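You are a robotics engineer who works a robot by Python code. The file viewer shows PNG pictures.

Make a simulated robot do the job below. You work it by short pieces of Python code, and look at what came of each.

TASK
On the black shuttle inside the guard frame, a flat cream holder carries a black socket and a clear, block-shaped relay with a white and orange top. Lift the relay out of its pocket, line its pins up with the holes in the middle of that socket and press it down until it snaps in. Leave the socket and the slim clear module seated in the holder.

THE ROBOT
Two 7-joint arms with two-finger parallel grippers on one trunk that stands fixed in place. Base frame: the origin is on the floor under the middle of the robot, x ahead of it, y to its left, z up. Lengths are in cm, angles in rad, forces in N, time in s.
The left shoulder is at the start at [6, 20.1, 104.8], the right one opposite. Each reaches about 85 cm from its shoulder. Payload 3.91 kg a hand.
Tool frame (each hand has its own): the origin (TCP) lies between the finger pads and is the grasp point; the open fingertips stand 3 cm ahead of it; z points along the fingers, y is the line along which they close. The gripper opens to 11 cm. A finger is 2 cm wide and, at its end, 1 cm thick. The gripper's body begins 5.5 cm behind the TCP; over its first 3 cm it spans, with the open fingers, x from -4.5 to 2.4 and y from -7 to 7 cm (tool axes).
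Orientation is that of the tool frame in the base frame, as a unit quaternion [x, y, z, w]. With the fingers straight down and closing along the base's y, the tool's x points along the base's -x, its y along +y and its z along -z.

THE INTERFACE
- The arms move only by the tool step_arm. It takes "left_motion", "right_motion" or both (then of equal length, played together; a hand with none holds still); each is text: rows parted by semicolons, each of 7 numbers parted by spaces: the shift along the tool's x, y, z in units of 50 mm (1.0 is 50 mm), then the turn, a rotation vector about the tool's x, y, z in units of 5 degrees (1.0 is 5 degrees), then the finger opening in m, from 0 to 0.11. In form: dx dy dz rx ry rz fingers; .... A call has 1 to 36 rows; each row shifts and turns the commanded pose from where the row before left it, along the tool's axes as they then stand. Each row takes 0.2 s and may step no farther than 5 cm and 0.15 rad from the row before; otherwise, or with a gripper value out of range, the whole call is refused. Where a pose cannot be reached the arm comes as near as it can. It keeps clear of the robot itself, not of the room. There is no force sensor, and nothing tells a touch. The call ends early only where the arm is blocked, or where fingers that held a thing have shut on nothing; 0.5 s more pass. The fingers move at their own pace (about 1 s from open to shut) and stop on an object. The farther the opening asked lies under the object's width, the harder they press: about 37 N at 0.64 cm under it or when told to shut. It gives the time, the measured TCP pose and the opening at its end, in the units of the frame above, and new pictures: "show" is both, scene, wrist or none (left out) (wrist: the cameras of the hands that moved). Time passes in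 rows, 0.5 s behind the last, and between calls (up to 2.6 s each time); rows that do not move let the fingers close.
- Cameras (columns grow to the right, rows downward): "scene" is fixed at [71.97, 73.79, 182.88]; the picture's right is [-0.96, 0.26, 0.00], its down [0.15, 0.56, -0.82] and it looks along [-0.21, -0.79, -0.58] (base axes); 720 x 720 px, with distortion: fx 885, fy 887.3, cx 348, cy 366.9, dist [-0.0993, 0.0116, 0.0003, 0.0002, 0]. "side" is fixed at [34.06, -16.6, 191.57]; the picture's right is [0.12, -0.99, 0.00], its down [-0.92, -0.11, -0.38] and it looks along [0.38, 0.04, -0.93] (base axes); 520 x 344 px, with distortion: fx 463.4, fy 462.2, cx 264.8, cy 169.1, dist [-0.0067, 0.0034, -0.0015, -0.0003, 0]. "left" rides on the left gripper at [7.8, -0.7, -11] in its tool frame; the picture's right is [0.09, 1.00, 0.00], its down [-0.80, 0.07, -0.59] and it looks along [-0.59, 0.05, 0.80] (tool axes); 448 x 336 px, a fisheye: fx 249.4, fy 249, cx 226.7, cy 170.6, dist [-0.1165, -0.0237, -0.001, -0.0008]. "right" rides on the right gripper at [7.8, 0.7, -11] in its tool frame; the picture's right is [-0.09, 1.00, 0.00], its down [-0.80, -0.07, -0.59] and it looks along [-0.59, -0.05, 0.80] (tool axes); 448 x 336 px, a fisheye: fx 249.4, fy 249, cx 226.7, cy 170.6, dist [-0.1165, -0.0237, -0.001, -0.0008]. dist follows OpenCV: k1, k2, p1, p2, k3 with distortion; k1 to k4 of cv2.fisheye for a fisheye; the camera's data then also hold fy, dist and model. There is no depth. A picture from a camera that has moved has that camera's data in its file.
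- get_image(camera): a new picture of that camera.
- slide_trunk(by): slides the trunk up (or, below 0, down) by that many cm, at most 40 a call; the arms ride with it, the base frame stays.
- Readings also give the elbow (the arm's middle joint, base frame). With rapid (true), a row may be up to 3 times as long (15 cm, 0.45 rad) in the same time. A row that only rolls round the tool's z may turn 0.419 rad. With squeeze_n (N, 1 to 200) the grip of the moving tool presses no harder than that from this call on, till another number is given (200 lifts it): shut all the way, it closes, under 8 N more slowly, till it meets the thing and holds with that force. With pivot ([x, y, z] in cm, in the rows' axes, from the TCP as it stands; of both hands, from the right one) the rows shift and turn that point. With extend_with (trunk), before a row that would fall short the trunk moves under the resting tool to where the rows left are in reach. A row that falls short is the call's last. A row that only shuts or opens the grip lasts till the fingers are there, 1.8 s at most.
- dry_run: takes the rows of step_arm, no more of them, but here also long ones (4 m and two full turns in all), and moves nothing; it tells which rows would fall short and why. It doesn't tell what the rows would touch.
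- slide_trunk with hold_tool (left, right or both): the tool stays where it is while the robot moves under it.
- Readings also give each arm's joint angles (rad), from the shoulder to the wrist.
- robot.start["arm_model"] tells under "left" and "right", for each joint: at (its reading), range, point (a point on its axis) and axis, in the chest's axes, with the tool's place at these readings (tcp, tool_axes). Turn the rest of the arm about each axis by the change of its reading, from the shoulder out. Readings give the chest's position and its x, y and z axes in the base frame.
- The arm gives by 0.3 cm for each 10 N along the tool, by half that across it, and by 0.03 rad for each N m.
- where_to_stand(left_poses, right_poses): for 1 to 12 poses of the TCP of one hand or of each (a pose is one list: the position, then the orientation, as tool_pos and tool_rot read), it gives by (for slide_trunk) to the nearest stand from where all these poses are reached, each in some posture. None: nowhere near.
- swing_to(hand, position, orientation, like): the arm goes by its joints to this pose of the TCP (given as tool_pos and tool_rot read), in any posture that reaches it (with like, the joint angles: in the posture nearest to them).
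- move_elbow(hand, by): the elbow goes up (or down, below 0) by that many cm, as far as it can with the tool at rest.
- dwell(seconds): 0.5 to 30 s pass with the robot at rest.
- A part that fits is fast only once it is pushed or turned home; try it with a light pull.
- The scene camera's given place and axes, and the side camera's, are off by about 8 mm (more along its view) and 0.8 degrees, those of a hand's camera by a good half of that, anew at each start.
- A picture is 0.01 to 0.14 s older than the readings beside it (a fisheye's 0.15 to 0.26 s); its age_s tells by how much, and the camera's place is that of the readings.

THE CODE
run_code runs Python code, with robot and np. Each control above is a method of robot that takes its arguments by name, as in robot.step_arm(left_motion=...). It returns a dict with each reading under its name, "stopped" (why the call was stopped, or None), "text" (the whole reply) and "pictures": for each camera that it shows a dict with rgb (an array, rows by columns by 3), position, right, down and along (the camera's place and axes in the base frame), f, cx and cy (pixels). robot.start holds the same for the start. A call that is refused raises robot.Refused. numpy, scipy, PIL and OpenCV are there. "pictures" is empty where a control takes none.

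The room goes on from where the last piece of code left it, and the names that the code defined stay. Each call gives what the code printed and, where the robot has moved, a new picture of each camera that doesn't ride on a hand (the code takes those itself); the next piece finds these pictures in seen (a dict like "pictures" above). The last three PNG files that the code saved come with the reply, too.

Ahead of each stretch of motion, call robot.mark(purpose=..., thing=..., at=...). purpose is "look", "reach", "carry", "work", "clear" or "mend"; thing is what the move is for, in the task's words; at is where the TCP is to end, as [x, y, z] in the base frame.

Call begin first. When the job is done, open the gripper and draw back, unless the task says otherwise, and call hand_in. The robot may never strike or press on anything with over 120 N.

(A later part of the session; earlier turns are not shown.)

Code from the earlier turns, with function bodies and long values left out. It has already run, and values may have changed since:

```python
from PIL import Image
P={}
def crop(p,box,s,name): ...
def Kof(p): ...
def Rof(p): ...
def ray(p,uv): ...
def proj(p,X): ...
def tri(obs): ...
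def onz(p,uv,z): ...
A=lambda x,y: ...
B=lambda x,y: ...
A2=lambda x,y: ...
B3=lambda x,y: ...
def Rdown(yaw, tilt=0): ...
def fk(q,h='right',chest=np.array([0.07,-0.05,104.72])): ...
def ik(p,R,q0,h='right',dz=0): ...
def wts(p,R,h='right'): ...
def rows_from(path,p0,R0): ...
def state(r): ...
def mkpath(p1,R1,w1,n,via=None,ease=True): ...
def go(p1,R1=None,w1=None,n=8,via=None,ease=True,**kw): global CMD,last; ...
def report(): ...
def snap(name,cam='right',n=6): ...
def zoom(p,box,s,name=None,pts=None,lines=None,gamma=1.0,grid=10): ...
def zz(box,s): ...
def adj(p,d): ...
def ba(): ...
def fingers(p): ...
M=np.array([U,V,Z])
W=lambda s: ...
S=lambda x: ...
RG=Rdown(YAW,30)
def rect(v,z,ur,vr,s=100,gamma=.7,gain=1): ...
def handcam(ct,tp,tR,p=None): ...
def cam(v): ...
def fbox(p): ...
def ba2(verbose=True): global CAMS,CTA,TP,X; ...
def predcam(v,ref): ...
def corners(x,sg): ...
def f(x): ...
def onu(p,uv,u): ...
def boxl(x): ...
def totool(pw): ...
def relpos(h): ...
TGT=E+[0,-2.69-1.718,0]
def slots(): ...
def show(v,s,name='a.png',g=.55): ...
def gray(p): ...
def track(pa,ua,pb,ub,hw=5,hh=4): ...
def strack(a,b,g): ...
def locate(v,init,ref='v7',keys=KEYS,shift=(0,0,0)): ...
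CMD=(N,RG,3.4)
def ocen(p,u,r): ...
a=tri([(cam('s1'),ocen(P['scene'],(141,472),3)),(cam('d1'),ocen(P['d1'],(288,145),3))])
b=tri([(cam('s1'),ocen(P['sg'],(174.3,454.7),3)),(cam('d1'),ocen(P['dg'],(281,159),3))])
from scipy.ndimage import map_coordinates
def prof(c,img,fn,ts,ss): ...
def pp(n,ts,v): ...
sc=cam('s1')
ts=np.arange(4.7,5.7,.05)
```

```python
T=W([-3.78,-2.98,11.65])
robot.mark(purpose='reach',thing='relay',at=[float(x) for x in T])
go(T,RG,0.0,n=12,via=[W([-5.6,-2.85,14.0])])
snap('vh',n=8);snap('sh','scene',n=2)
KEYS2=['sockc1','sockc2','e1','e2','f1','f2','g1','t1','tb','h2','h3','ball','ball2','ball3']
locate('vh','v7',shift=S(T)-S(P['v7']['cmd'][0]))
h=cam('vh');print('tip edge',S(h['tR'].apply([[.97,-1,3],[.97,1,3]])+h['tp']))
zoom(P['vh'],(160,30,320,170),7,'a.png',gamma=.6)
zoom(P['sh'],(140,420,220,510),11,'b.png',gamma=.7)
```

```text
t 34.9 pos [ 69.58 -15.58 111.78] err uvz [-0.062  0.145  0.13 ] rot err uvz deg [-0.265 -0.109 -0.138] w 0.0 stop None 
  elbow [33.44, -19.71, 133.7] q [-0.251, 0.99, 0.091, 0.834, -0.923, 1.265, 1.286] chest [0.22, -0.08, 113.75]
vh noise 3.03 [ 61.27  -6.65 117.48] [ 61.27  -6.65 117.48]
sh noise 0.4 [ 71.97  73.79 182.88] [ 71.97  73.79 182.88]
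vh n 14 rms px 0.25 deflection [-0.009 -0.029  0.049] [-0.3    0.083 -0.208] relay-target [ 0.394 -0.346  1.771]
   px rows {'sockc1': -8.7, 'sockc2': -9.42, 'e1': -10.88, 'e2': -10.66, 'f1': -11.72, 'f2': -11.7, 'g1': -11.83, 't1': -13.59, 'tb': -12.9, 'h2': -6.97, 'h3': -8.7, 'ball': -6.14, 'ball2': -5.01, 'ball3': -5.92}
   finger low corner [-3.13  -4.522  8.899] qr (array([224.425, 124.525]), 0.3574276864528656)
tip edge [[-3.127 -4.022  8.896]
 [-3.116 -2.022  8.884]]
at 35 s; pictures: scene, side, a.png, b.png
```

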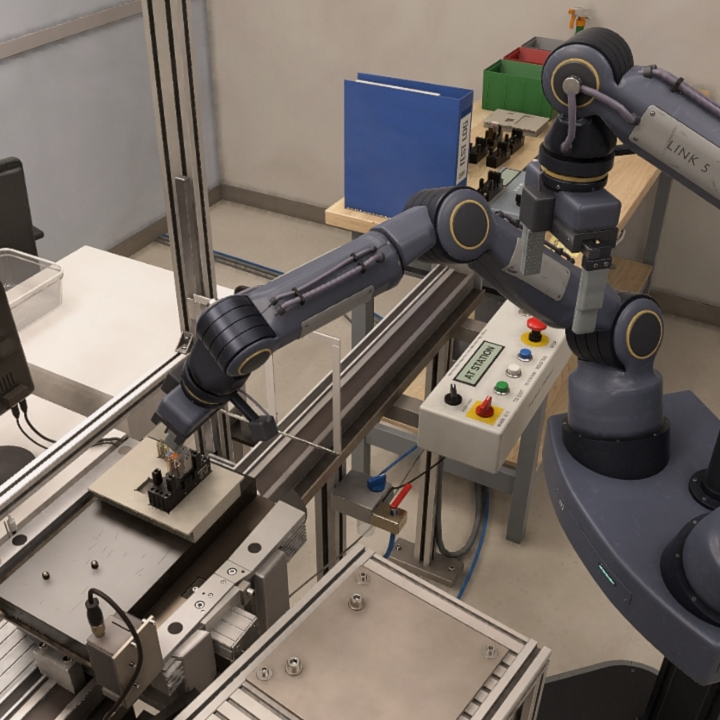

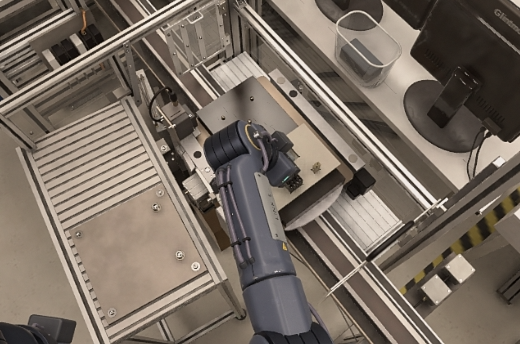

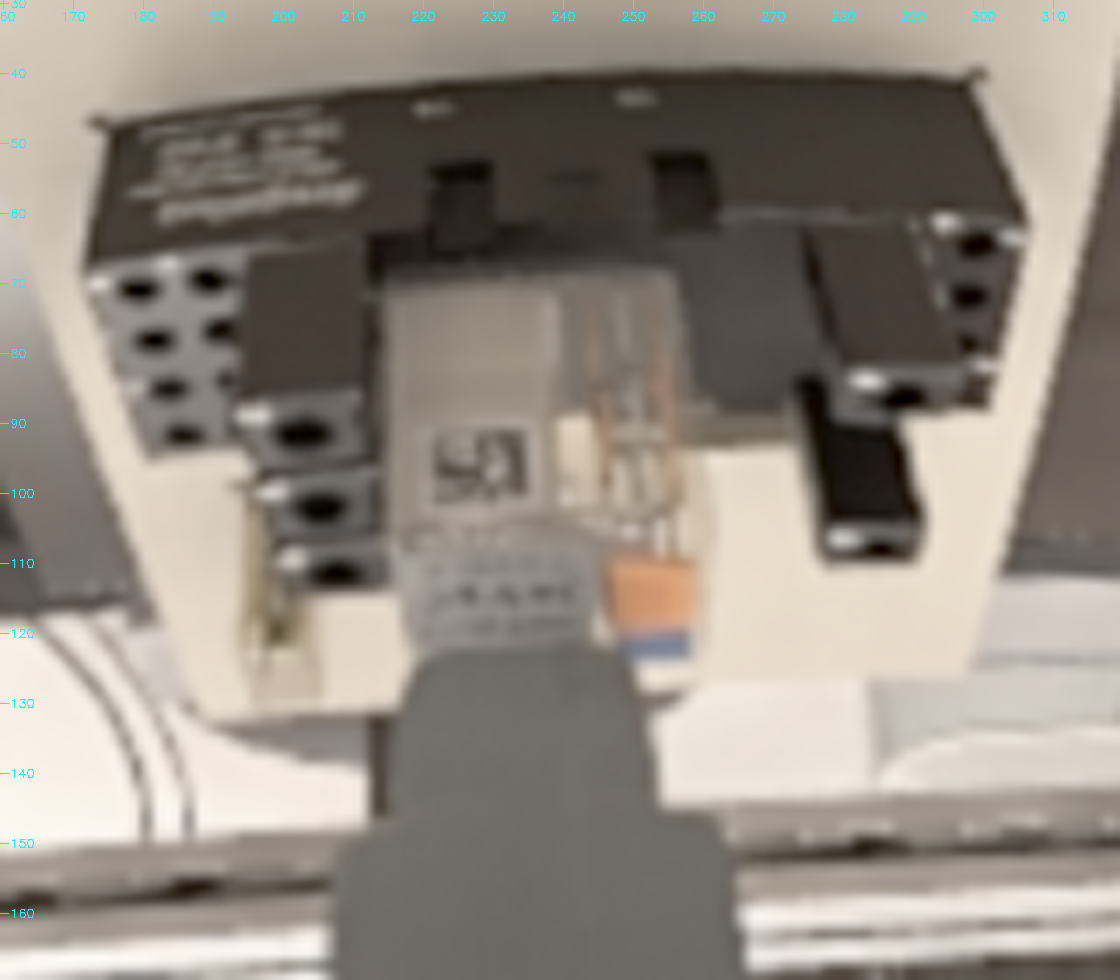

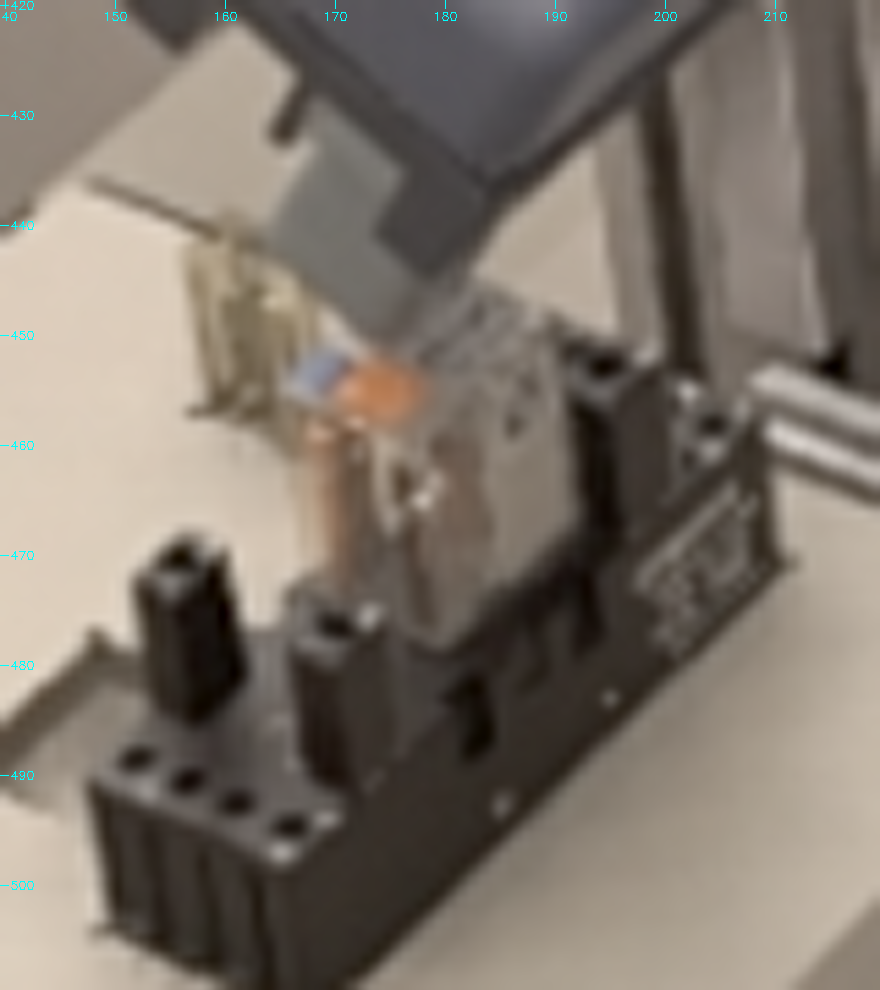

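```python
HOV=CMD[0].copy();c=S(HOV);c1=c+[-0.05,0.02,-0.4];c2=c1+[0.5,0.15,-2.0]
robot.mark(purpose='work',thing='relay',at=[float(x) for x in W(c1)])
path=[(W(c+(c1-c)*s),RG,0.0) for s in (.4,1)]+[(W(c1+(c2-c1)*s),RG,0.0) for s in (.13,.29,.46,.63,.79,.92,1)]
last=robot.step_arm(right_motion=rows_from(path,CMD[0],CMD[1]));CMD=(W(c2),RG,0.0);report()
snap('vi',n=8);snap('si','scene',n=2)
locate('vi','vh',shift=(0,0,-.45))
h=cam('vi');print('tip edge',S(h['tR'].apply([[.97,-1,3],[.97,1,3]])+h['tp']))
def relayz(v,ref='vh'):
    for nm,u,hw,hh in (('qr',(228,96),9,7),('plate',(222,71),9,4),('plateR',(252,69),8,4),('text',(197,54),14,7),('notch',(242,55),22,5)):
        uf=-4.25 if nm[0] in 'qp' else -4.65
        x=onu(cam(ref),u,uf);q,cc=track(P[ref],u,P[v],proj(cam(v),W(x))[0],hw,hh);print(v,nm,onu(cam(v),q,uf)-x,round(cc,2))
relayz('vi')
Image.fromarray(np.hstack([zoom(P[v],(180,40,290,150),7,gamma=.55) for v in ('vh','vi')])).save('a.png')
Image.fromarray(np.hstack([zoom(P[v],(135,430,220,515),9,gamma=.6) for v in ('sh','si')])).save('b.png')
```

```text
t 36.8 pos [ 69.53 -15.72 111.53] err uvz [-0.448 -0.159  2.28 ] rot err uvz deg [ 0.28  -1.057 -0.238] w 0.0 stop None 
  elbow [33.71, -19.86, 133.24] q [-0.251, 1.0, 0.082, 0.836, -0.932, 1.243, 1.3] chest [-0.19, 0.14, 113.84]
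vi noise 2.23 [ 61.17  -6.5  117.07] [ 61.17  -6.5  117.07]
si noise 0.4 [ 71.97  73.79 182.88] [ 71.97  73.79 182.88]
vi n 14 rms px 0.23 deflection [-0.539 -0.169  2.063] [ 0.273 -0.502 -0.328] relay-target [ 0.368 -0.267  1.396]
   px rows {'sockc1': -6.92, 'sockc2': -6.41, 'e1': -7.51, 'e2': -7.45, 'f1': -7.32, 'f2': -7.53, 'g1': -7.51, 't1': -7.92, 'tb': -8.29, 'h2': -5.67, 'h3': -5.84, 'ball': -5.73, 'ball2': -4.7, 'ball3': -5.32}
   finger low corner [-3.181 -4.463  8.505] qr (array([225.7 , 121.05]), 0.45335686206817627)
tip edge [[-3.177 -3.963  8.507]
 [-3.162 -1.963  8.515]]
vi qr [0.    0.016 0.009] 0.93
vi plate [ 0.     0.008 -0.006] 0.99
vi plateR [ 0.     0.017 -0.004] 0.99
vi text [0.    0.021 0.002] 0.92
vi notch [0.    0.002 0.   ] 0.94
at 37 s; pictures: scene, side, a.png, b.png
```

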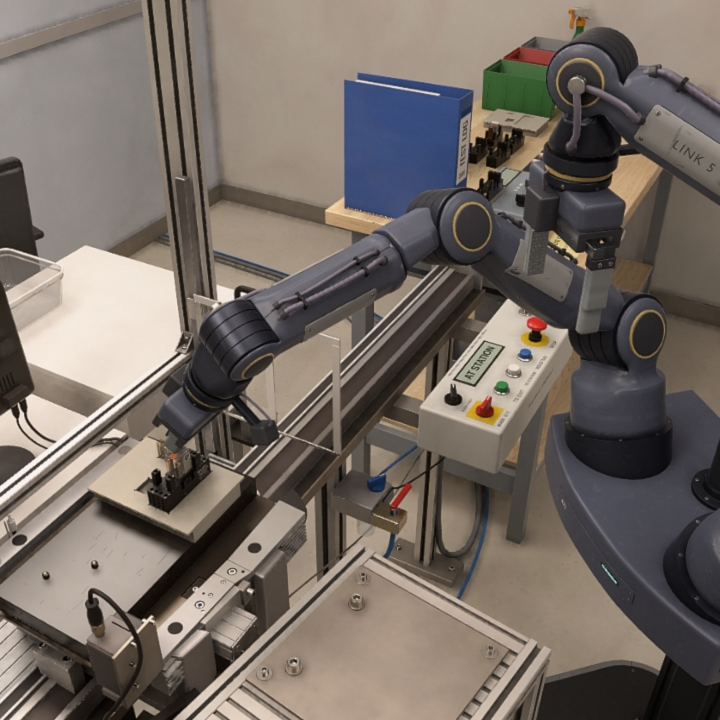

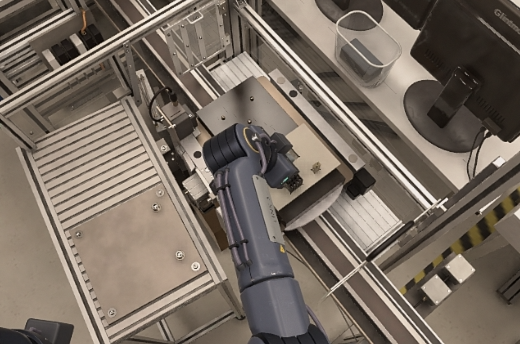

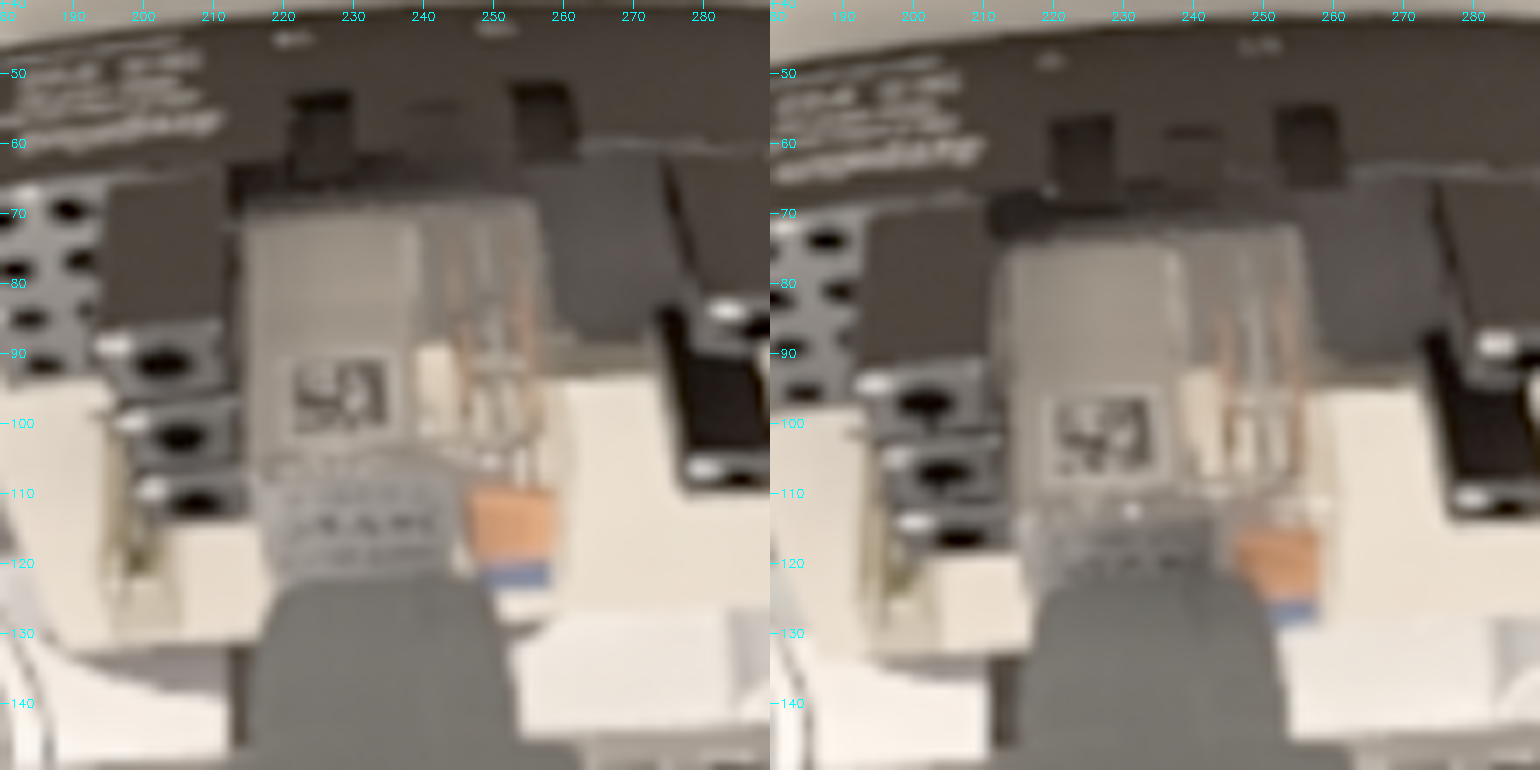

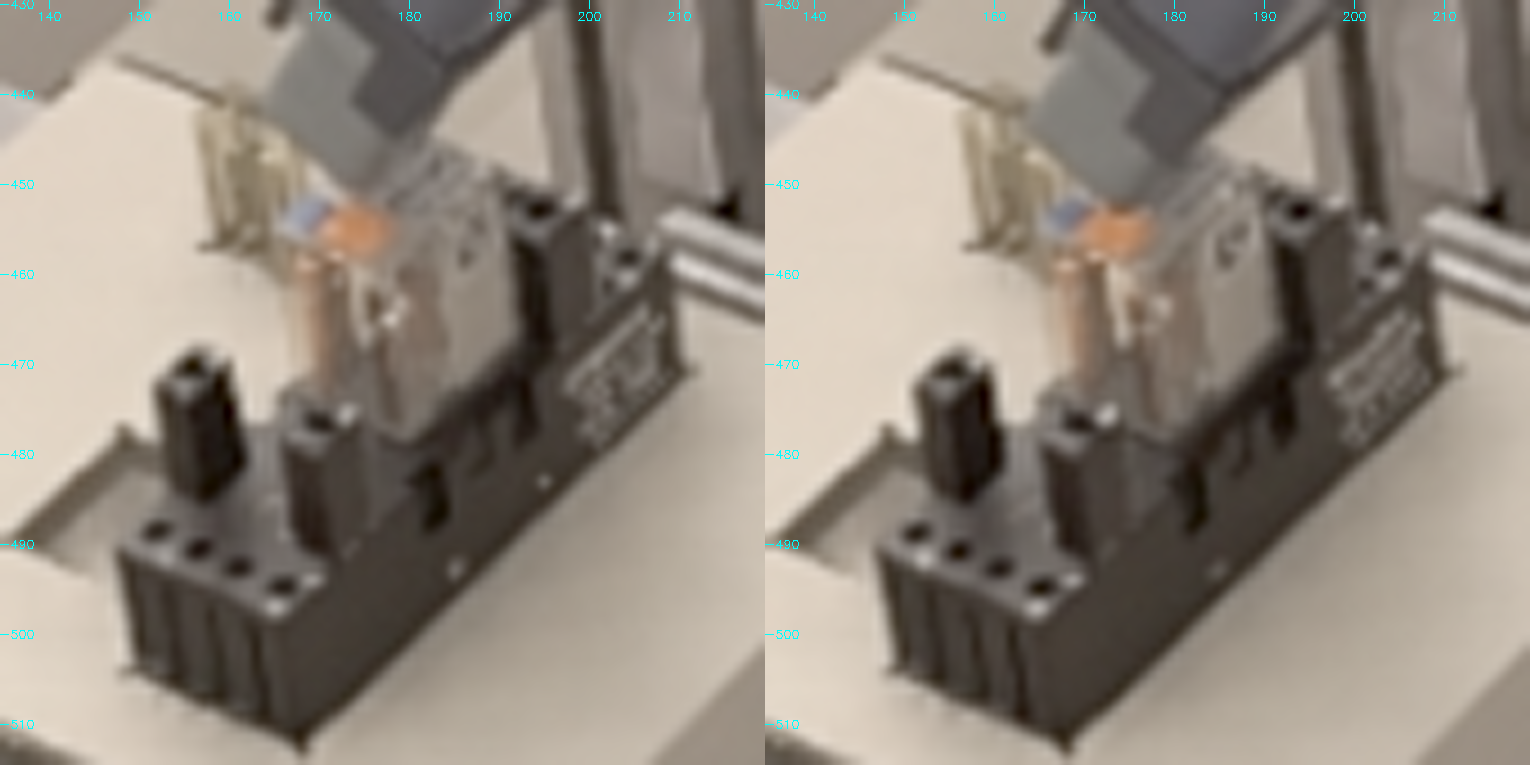

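```python
TE=W([-13.5,-2.0,20.5])
robot.mark(purpose='clear',thing='relay',at=[float(x) for x in TE])
c0=CMD
path=[(W(c2+(c1-c2)*s),RG,0.0) for s in (.15,.4,.7,1)]+[(W(c1+[-.1,0,.8]),RG,0.0)]
CMD=path[-1]
p0_=CMD[0];p1_=W([-5,-2.9,15.]);
for s in (.16,.32,.48,.63,.77,.88,.96,1): path.append(((1-s)**2*p0_+2*s*(1-s)*p1_+s*s*TE,RG,min(8.0,10*s)))
last=robot.step_arm(right_motion=rows_from(path,c0[0],c0[1]));CMD=path[-1];report()
snap('sj','scene',n=3);snap('dj','side',n=3)
b2=tri([(cam('s1'),ocen(P['sj'],(174.3,454.7),3)),(cam('d1'),ocen(P['dj'],(281,159),3))]);print(S(b2[0]),'before',S(b[0]))
for nm,u,hw in (('e',(160,492),7),('text',(203,471),6),('module',(160,447),4)):
    q,cc=track(P['scene'],u,P['sj'],u,hw,hw);print(nm,q-u,round(cc,3))
Image.fromarray(np.hstack([zoom(P['sj'],(125,432,220,520),8,gamma=.7),zoom(P['dj'],(258,135,328,199),11,gamma=.7)])).save('a.png')
```

```text
t 39.8 pos [ 63.31  -7.99 120.71] err uvz [-0.144  0.081  0.21 ] rot err uvz deg [-0.106 -0.282  0.015] w 7.94 stop None 
  elbow [29.35, -17.56, 137.94] q [-0.44, 0.869, 0.122, 0.876, -0.909, 1.471, 1.368] chest [0.22, 0.03, 113.81]
sj noise 0.54 [ 71.97  73.79 182.88] [ 71.97  73.79 182.88]
dj noise 0.54 [ 34.06 -16.6  191.57] [ 34.06 -16.6  191.57]
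[-3.217 -1.842  8.468] before [-3.3   -1.886  8.474]
e [-0.25   0.075] 0.982
text [-0.3    0.075] 0.918
module [ 0.075 -0.1  ] 0.983
at 40 s; pictures: scene, side, a.png
```

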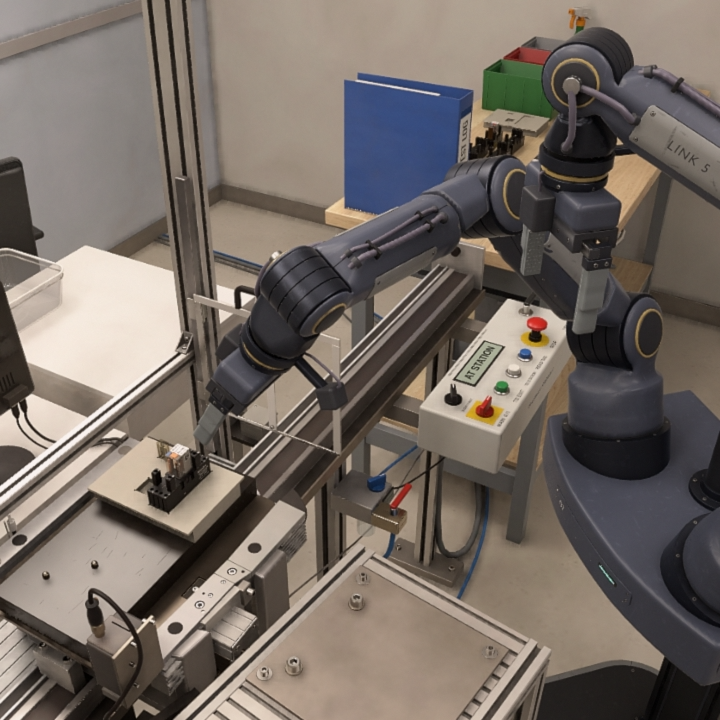

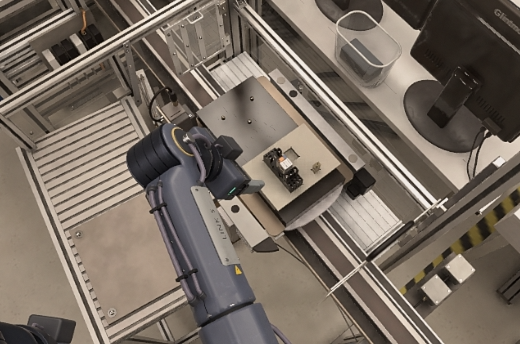

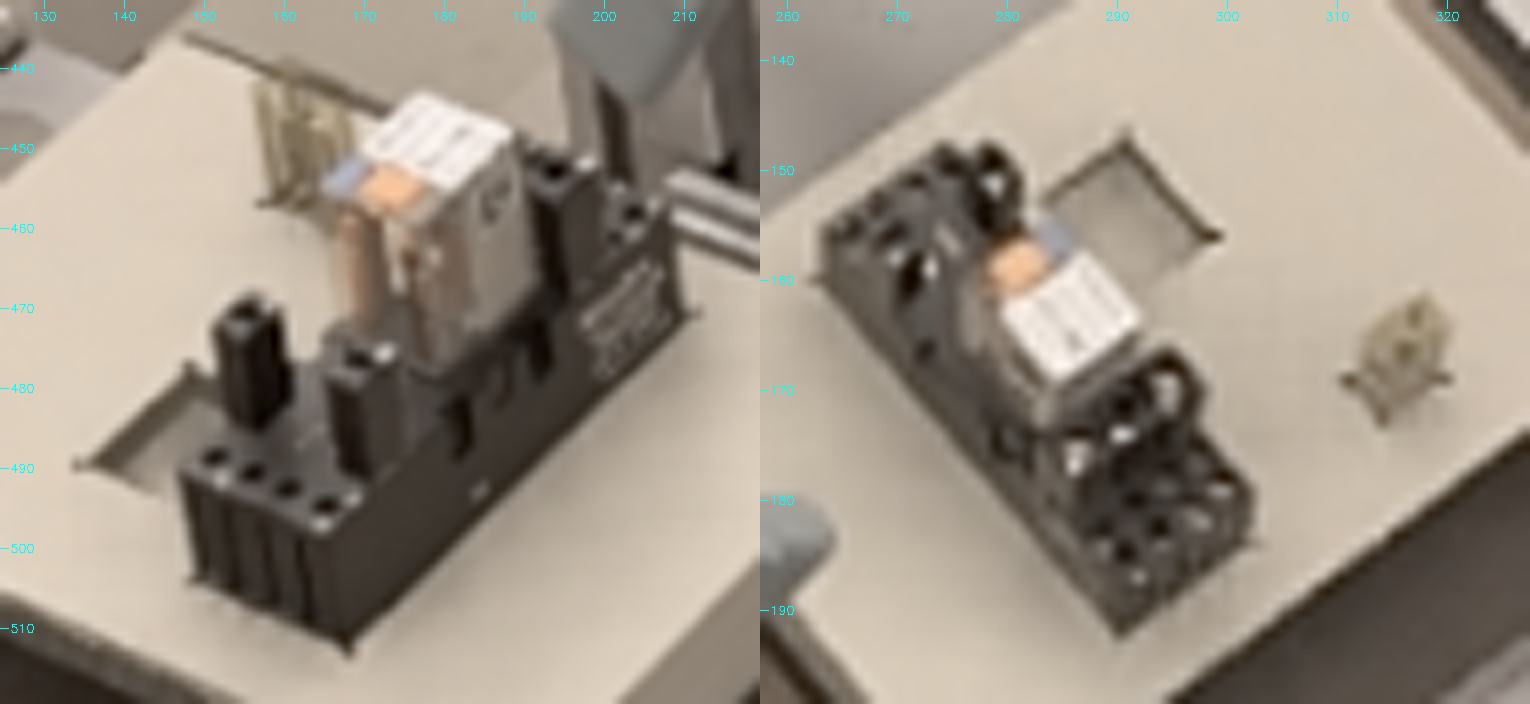

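Request:
hand_in()

```text
Handed in.
```

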